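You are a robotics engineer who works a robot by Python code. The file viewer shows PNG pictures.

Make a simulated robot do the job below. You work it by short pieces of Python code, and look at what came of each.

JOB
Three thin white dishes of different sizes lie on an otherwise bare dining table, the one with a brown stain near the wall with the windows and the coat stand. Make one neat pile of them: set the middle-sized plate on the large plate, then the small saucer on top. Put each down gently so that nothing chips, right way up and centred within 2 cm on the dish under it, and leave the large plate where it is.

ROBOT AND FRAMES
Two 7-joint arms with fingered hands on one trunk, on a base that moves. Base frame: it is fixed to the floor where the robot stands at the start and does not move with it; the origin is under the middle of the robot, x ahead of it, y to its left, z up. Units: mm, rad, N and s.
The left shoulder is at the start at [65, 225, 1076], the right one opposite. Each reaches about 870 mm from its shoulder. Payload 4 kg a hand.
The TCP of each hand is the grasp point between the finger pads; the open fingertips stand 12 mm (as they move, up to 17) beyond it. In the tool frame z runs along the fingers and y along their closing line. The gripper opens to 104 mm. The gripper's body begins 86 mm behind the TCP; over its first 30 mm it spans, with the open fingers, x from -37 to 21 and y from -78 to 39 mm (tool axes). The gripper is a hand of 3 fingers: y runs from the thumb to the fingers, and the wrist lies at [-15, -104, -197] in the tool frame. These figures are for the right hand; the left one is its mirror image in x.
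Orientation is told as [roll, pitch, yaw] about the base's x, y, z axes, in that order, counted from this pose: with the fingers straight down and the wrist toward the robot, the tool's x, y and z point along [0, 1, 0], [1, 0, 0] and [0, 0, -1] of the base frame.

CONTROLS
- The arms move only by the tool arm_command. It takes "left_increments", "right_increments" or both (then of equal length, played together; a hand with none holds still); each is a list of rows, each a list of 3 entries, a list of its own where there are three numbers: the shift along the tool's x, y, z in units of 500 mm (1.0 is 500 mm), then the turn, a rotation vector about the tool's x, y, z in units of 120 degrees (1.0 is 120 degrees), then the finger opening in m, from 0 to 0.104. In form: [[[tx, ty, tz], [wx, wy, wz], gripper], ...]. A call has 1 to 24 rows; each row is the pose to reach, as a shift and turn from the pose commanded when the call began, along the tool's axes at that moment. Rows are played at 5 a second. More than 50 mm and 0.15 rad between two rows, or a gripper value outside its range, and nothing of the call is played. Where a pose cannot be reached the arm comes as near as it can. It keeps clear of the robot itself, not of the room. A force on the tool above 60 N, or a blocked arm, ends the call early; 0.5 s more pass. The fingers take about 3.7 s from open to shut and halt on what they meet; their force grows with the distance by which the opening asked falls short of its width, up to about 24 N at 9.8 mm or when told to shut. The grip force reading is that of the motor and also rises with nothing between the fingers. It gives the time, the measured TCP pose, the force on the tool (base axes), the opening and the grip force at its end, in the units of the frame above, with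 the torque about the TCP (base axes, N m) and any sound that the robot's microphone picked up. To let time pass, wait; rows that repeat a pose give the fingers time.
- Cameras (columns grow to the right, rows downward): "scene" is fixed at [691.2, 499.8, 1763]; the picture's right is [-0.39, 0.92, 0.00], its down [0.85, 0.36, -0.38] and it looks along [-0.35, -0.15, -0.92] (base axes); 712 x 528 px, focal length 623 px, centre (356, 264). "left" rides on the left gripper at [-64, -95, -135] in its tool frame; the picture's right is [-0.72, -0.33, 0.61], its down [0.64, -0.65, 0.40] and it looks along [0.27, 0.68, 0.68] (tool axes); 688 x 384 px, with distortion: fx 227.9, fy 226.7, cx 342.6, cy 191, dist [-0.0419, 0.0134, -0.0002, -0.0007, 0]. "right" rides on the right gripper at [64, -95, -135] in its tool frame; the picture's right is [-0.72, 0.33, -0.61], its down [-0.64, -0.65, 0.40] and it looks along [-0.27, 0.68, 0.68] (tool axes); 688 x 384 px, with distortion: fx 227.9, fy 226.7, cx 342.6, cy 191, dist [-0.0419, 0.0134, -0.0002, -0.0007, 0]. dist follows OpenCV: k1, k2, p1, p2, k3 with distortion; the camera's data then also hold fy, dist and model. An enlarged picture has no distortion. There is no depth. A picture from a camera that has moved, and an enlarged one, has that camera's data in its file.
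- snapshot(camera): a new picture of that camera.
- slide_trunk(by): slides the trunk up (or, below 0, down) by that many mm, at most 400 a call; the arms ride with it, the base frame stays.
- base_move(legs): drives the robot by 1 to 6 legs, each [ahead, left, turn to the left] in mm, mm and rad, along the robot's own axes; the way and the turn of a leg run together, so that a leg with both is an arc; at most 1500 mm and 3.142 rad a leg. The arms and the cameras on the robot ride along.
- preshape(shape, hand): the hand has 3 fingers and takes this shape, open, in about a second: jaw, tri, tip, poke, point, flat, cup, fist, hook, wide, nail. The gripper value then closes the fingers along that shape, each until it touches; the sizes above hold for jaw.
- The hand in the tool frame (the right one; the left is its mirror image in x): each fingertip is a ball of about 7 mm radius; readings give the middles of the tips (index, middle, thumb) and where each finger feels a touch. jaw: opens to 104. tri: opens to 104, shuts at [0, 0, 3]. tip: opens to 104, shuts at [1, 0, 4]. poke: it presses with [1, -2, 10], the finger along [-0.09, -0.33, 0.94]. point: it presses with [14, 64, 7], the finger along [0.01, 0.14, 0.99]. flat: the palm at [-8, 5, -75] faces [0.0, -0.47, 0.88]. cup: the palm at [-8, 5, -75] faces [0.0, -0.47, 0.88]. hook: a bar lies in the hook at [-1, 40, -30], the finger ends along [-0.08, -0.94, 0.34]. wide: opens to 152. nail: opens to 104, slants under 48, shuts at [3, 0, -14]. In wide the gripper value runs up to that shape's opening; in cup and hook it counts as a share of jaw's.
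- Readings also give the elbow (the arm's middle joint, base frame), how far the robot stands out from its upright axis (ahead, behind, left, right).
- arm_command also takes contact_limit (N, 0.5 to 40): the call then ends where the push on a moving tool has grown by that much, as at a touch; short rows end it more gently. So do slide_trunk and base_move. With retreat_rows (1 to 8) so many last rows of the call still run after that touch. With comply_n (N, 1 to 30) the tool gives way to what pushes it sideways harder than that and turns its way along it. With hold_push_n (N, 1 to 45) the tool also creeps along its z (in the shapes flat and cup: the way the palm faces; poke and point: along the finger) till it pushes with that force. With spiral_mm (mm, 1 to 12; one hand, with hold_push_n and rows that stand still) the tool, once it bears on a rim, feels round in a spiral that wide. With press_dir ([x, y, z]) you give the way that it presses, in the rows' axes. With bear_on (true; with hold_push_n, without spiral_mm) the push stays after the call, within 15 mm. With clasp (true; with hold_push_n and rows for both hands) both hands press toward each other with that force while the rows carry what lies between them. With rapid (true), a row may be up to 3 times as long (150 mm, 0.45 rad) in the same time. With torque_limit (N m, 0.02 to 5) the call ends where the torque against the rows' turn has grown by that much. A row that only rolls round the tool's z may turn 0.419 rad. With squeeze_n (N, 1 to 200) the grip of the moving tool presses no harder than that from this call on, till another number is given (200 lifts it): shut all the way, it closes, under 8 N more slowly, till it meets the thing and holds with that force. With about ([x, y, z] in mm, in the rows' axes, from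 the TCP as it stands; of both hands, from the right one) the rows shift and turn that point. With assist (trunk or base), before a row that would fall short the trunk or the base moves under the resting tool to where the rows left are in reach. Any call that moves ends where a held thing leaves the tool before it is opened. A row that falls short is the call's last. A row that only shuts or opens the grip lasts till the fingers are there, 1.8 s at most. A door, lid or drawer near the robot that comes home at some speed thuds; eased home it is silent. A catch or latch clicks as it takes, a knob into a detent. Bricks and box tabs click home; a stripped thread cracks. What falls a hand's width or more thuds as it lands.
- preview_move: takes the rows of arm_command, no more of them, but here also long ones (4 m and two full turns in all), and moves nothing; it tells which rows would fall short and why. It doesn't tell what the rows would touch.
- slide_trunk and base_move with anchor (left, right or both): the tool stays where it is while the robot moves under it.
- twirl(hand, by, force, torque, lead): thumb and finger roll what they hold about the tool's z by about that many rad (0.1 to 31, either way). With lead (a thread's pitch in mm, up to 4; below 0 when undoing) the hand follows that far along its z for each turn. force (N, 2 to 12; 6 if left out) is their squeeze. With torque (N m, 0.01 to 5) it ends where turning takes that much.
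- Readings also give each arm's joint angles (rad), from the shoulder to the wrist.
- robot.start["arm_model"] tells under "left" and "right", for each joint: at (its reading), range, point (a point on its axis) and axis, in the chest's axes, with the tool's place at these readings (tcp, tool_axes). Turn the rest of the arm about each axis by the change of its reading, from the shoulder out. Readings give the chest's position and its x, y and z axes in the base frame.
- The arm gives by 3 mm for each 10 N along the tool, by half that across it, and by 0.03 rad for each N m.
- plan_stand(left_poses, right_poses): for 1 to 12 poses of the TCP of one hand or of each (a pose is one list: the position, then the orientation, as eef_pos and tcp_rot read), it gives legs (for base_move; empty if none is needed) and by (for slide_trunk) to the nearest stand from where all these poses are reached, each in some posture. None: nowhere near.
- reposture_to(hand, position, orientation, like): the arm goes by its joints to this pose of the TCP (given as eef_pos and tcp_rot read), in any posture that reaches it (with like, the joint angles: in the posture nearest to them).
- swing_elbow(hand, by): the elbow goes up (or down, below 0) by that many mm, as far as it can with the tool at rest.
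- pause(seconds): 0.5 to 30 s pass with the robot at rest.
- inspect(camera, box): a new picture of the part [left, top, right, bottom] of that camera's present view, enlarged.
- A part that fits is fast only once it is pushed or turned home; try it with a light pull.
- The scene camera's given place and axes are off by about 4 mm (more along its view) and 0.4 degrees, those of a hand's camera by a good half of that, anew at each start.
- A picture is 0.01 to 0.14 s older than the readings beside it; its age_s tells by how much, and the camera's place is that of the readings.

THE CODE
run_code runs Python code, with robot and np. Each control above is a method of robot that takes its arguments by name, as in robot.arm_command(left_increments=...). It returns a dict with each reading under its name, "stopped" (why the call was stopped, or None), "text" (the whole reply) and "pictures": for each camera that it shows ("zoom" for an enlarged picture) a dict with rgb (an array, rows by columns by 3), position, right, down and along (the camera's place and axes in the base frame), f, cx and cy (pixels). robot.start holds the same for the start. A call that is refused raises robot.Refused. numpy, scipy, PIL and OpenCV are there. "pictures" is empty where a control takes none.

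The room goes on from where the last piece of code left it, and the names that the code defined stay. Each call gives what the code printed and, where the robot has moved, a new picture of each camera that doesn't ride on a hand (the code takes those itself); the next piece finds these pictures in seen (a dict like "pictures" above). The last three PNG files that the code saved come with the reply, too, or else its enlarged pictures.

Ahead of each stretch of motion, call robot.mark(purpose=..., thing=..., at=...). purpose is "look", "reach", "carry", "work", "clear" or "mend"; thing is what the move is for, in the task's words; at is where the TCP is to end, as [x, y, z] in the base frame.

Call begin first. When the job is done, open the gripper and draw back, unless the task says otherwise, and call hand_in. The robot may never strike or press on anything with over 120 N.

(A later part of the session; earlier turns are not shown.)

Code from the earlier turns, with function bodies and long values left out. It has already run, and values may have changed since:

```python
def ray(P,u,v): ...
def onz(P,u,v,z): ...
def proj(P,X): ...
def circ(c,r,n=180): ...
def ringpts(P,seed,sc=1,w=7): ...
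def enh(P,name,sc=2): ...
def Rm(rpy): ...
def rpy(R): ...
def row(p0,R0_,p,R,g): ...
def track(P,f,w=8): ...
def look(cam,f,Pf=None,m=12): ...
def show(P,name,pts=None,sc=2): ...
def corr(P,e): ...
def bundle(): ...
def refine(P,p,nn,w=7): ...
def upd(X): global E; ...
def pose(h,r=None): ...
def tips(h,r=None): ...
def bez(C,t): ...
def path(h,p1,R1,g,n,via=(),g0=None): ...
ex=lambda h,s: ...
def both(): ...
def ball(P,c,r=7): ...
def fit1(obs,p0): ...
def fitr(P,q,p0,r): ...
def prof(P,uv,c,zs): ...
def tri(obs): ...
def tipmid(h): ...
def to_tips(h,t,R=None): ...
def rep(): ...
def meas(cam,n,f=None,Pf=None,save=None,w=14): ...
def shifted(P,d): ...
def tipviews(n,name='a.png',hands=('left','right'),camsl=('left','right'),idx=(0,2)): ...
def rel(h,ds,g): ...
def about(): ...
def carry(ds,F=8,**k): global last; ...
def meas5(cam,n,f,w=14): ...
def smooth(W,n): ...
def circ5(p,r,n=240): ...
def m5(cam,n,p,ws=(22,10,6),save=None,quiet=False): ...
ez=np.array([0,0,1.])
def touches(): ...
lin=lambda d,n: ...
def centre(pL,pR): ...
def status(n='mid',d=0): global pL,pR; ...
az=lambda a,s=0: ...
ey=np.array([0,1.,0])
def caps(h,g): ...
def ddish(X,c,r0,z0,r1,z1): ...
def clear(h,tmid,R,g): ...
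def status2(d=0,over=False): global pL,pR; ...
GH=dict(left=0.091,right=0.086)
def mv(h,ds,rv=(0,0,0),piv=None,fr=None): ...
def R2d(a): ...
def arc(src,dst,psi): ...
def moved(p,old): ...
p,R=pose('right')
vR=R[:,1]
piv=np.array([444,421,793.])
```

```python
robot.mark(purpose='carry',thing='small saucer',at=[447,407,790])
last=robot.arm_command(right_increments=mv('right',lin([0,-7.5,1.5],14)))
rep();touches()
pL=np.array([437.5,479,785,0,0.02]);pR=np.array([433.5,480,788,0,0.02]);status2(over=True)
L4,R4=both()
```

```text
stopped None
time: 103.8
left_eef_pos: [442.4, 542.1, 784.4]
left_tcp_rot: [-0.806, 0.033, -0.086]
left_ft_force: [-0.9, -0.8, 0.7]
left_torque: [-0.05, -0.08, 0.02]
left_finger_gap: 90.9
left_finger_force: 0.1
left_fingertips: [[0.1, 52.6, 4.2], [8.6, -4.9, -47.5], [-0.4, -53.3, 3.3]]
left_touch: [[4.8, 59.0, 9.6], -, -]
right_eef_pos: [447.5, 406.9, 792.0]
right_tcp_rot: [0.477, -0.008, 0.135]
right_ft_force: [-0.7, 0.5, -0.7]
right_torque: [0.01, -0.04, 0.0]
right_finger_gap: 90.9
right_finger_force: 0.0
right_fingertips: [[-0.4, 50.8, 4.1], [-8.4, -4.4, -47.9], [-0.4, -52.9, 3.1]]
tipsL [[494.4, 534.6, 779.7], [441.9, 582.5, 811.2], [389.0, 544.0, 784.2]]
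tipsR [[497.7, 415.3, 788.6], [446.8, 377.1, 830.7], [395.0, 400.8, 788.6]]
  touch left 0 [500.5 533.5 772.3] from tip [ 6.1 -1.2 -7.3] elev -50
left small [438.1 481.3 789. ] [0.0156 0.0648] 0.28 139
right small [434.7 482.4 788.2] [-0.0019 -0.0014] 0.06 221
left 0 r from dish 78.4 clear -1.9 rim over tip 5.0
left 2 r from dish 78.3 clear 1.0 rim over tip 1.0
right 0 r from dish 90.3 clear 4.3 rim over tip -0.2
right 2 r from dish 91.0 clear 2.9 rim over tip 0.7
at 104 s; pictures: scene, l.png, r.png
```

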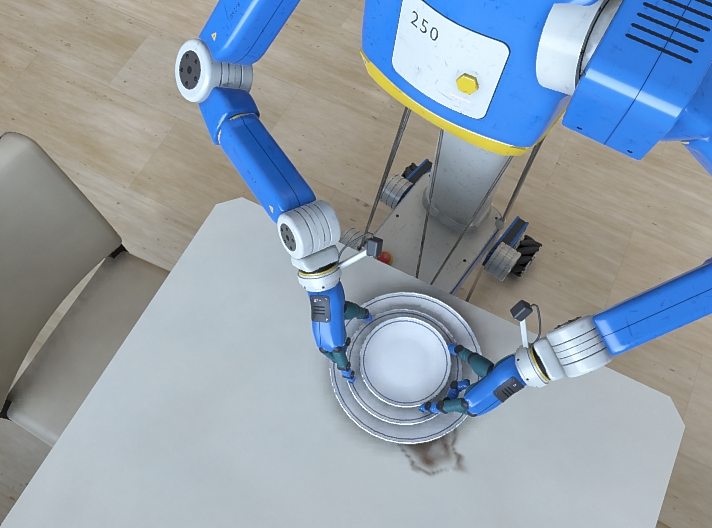

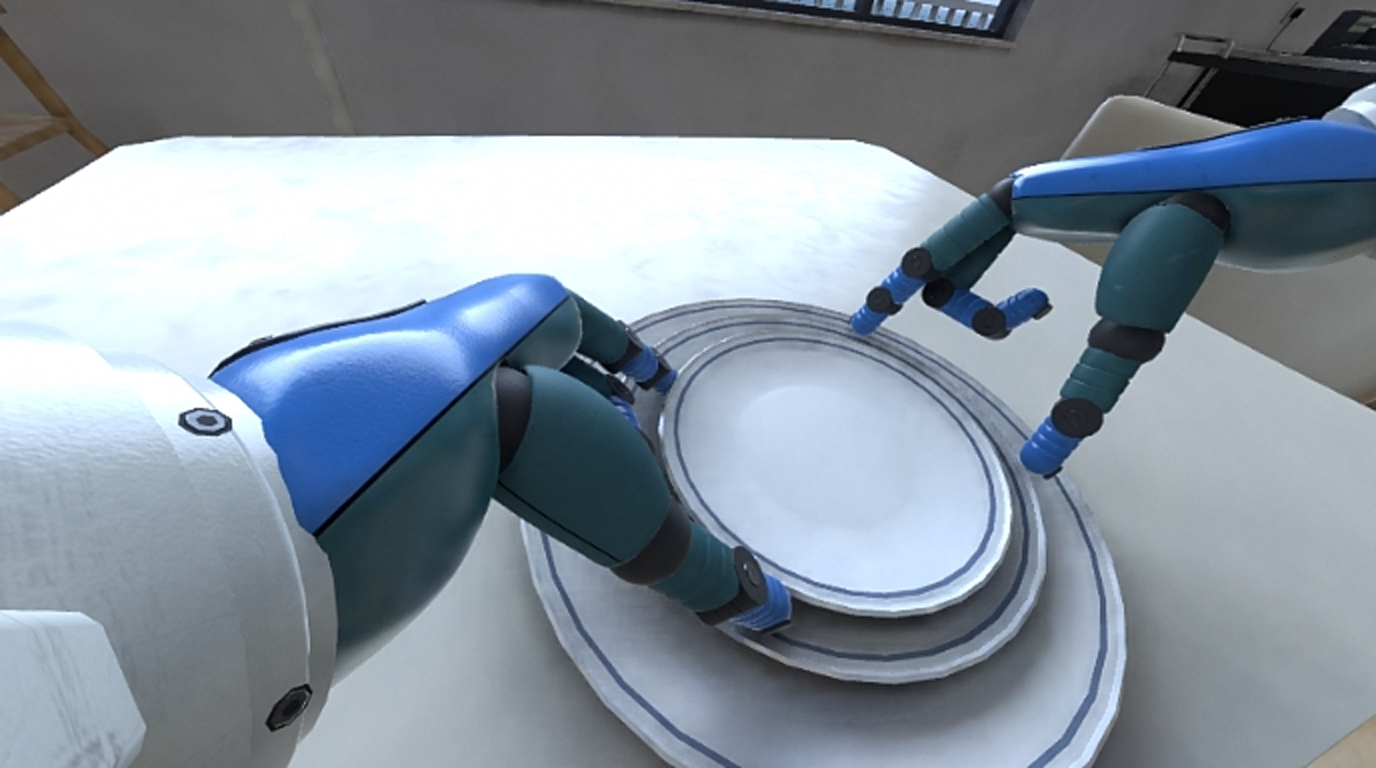

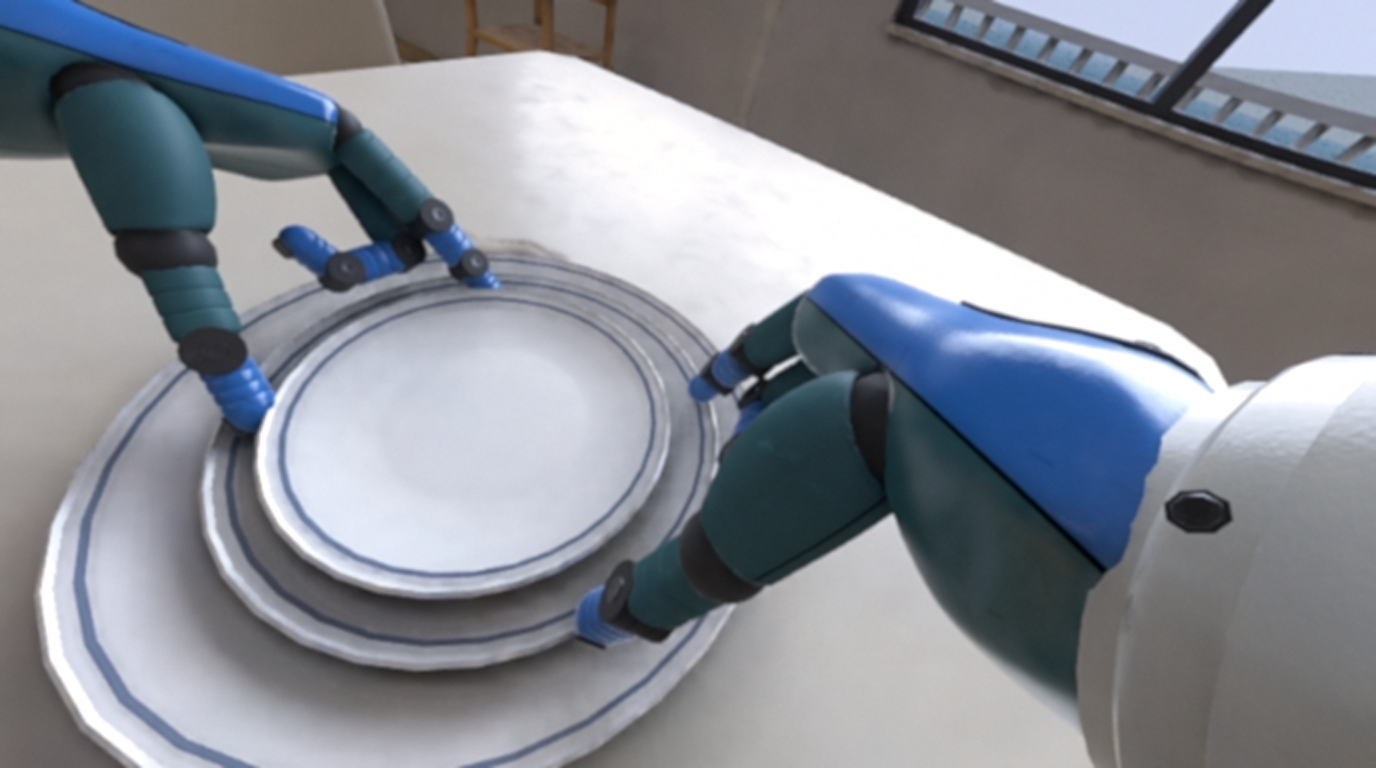

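```python
WL=[[0.2,1.5,1.0],[0.6,4,2.3],[1,8,5],[1,14,12],[0,22,26],[-3,33,47],[-8,47,73],[-14,62,99],[-19,75,121],[-23,85,137],[-25,90,145]]
WR=[[0,-1,1.5],[0,-2.5,4],[0,-5,9],[0,-10,18],[-1,-19,33],[-4,-31,53],[-9,-46,77],[-14,-61,100],[-19,-74,119],[-23,-84,132],[-25,-90,138]]
rl=mv('left',WL);rr=mv('right',WR)
for rows in(rl,rr):
    for r_ in rows[5:]: r_[2]=0.104
pv=robot.preview_move(left_increments=rl,right_increments=rr);print(pv['text'].split('\n')[0])
if 'every row is in reach' in pv['text']:
    robot.mark(purpose='clear',thing='small saucer',at=(pose('right')[0]+WR[-1]).tolist())
    last=robot.arm_command(left_increments=rl,right_increments=rr);rep()
sS=m5('scene','small',[442,480.5,781,0,0],ws=(10,6),save='b.png');sM=m5('scene','mid',[445.9,480.7,772.8,0,0],ws=(8,6));sB=m5('scene','big',[441.7,483.5,768.6,0,0],ws=(6,))
print('mid-big',np.hypot(*(sM-sB)[:2]).round(1),'small-mid',np.hypot(*(sS-sM)[:2]).round(1),'big moved',np.hypot(sB[0]-441.7,sB[1]-483.4).round(1))
show(robot.inspect(camera='scene',box=[315,280,500,455])['pictures']['zoom'],'a.png')
show(look('left',[438,485,775,117.4],m=20),'c.png')
```

```text
every row is in reach
stopped None
time: 107.3
left_eef_pos: [418.3, 631.2, 928.2]
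left_tcp_rot: [-0.807, 0.035, -0.084]
left_ft_force: [0.5, -0.5, 0.0]
left_torque: [0.0, 0.02, -0.01]
left_finger_gap: 91.8
left_finger_force: 0.1
left_fingertips: [[0.7, 59.2, 2.0], [8.6, -4.9, -47.5], [-0.6, -59.1, 1.9]]
right_eef_pos: [423.4, 319.6, 930.4]
right_tcp_rot: [0.477, -0.008, 0.135]
right_ft_force: [-0.8, -0.2, -0.3]
right_torque: [0.02, -0.03, -0.01]
right_finger_gap: 91.4
right_finger_force: 0.0
right_fingertips: [[0.1, 58.5, 1.7], [-8.4, -4.4, -47.9], [-0.2, -59.9, 1.5]]
tipsL [[477.1, 625.3, 924.2], [417.7, 671.6, 955.0], [359.3, 634.4, 929.4]]
tipsR [[481.3, 328.3, 929.4], [422.7, 289.8, 969.1], [364.0, 312.0, 928.5]]
scene small [441.  480.1 783.3] [-0.0012  0.0036] 0.06 240
scene mid [445.1 479.6 772.5] [-0.0024  0.004 ] 0.09 204
scene big [441.7 483.5 768.4] [-0.0027  0.0042] 0.11 240
mid-big 5.2 small-mid 4.1 big moved 0.1
at 110 s; pictures: scene, b.png, a.png, c.png
```

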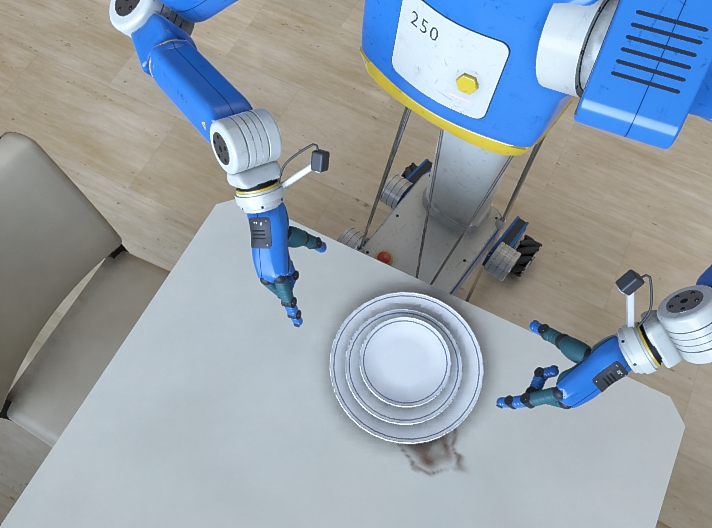

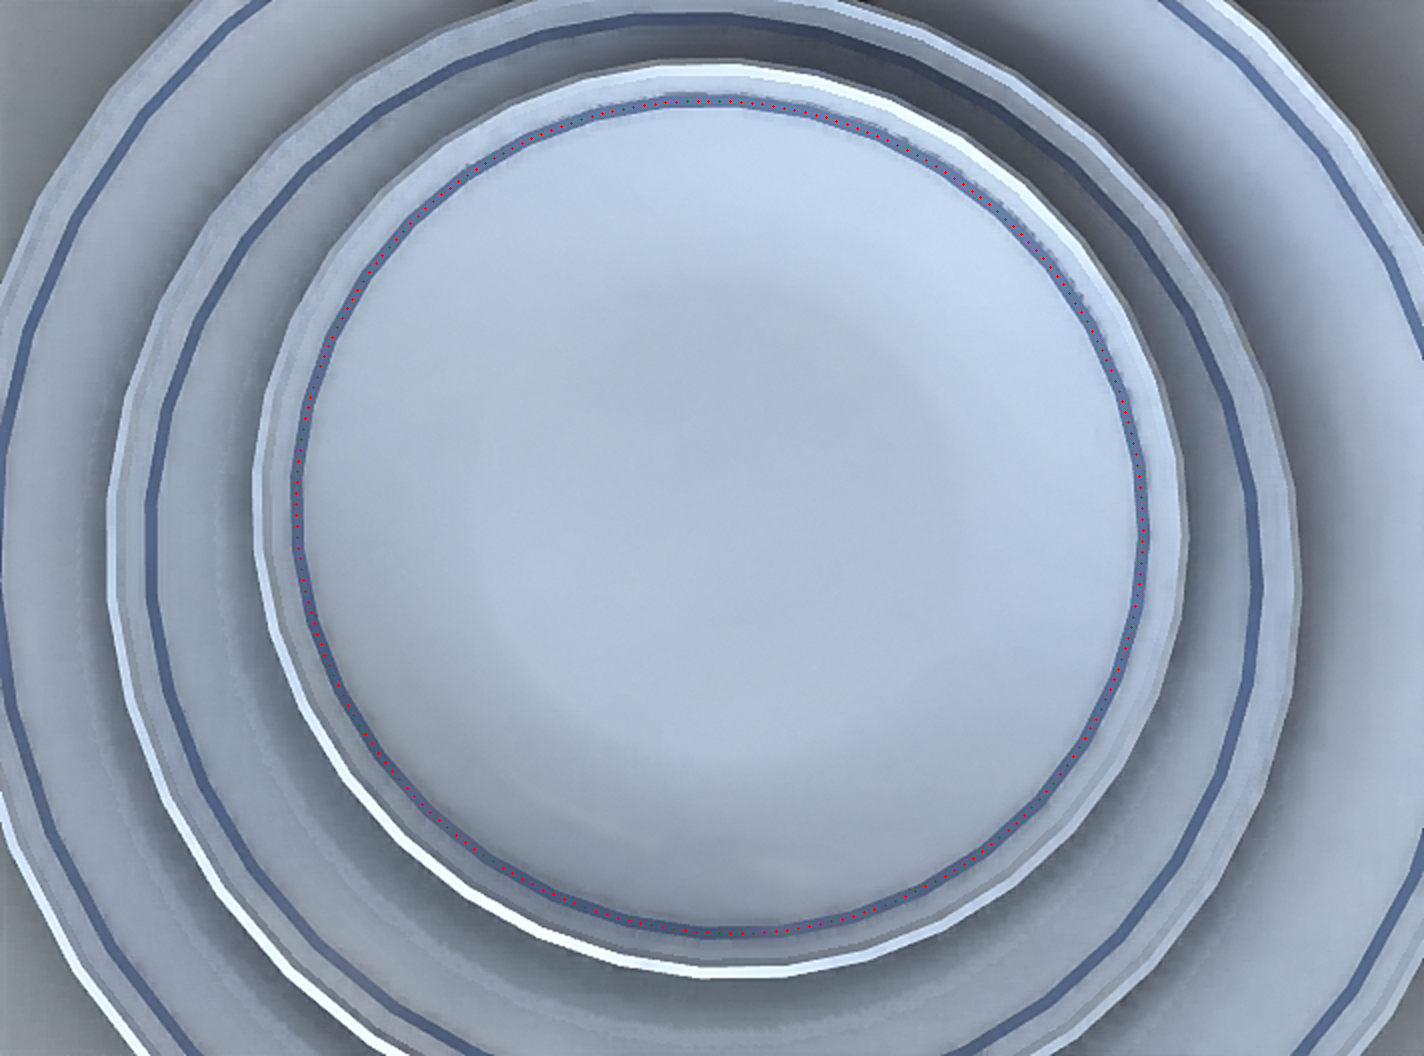

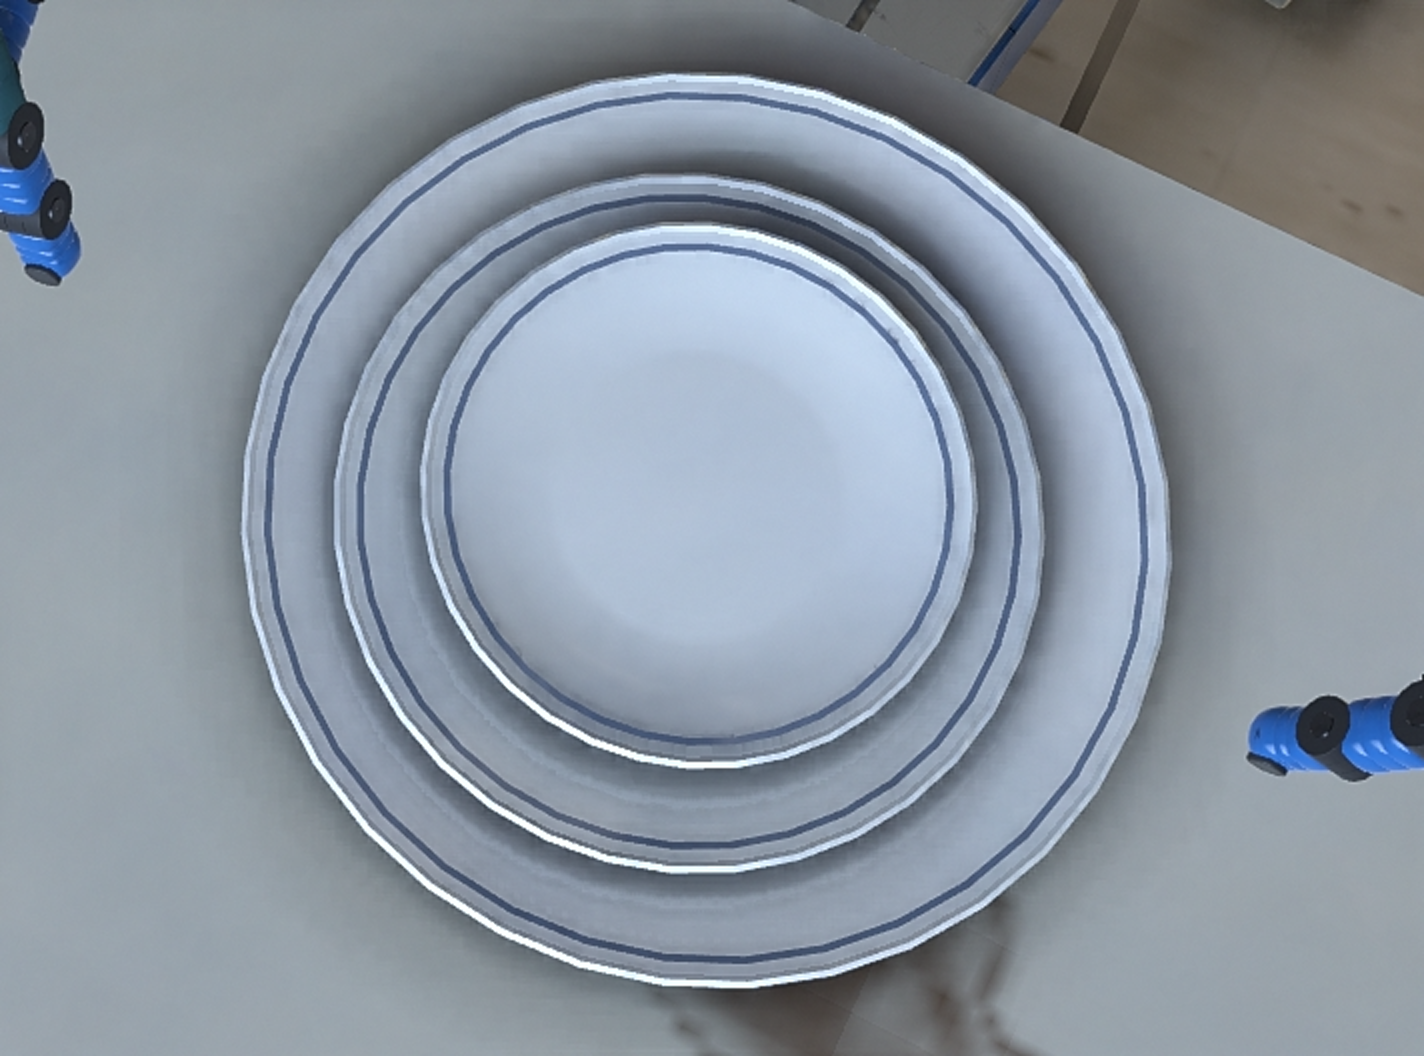

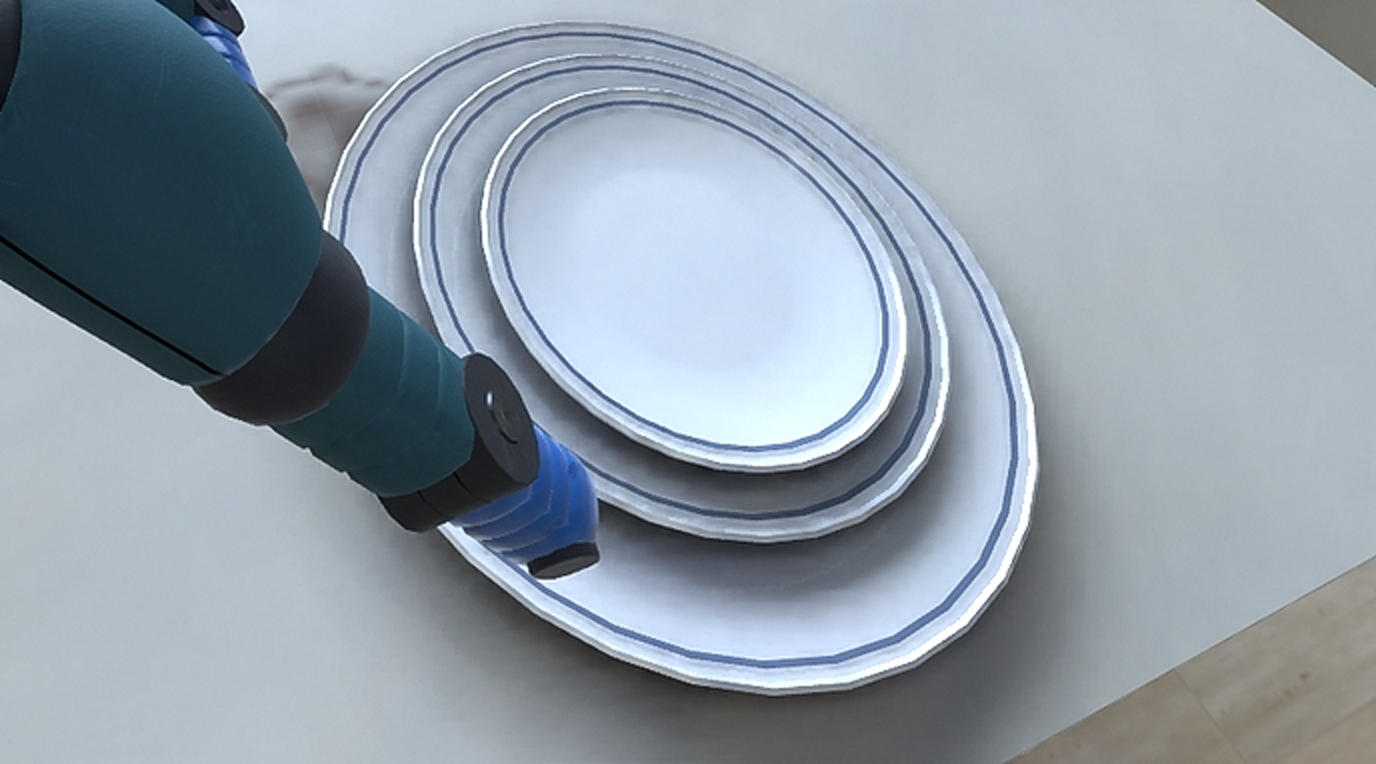

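Request:
hand_in()

```text
Handed in.
```

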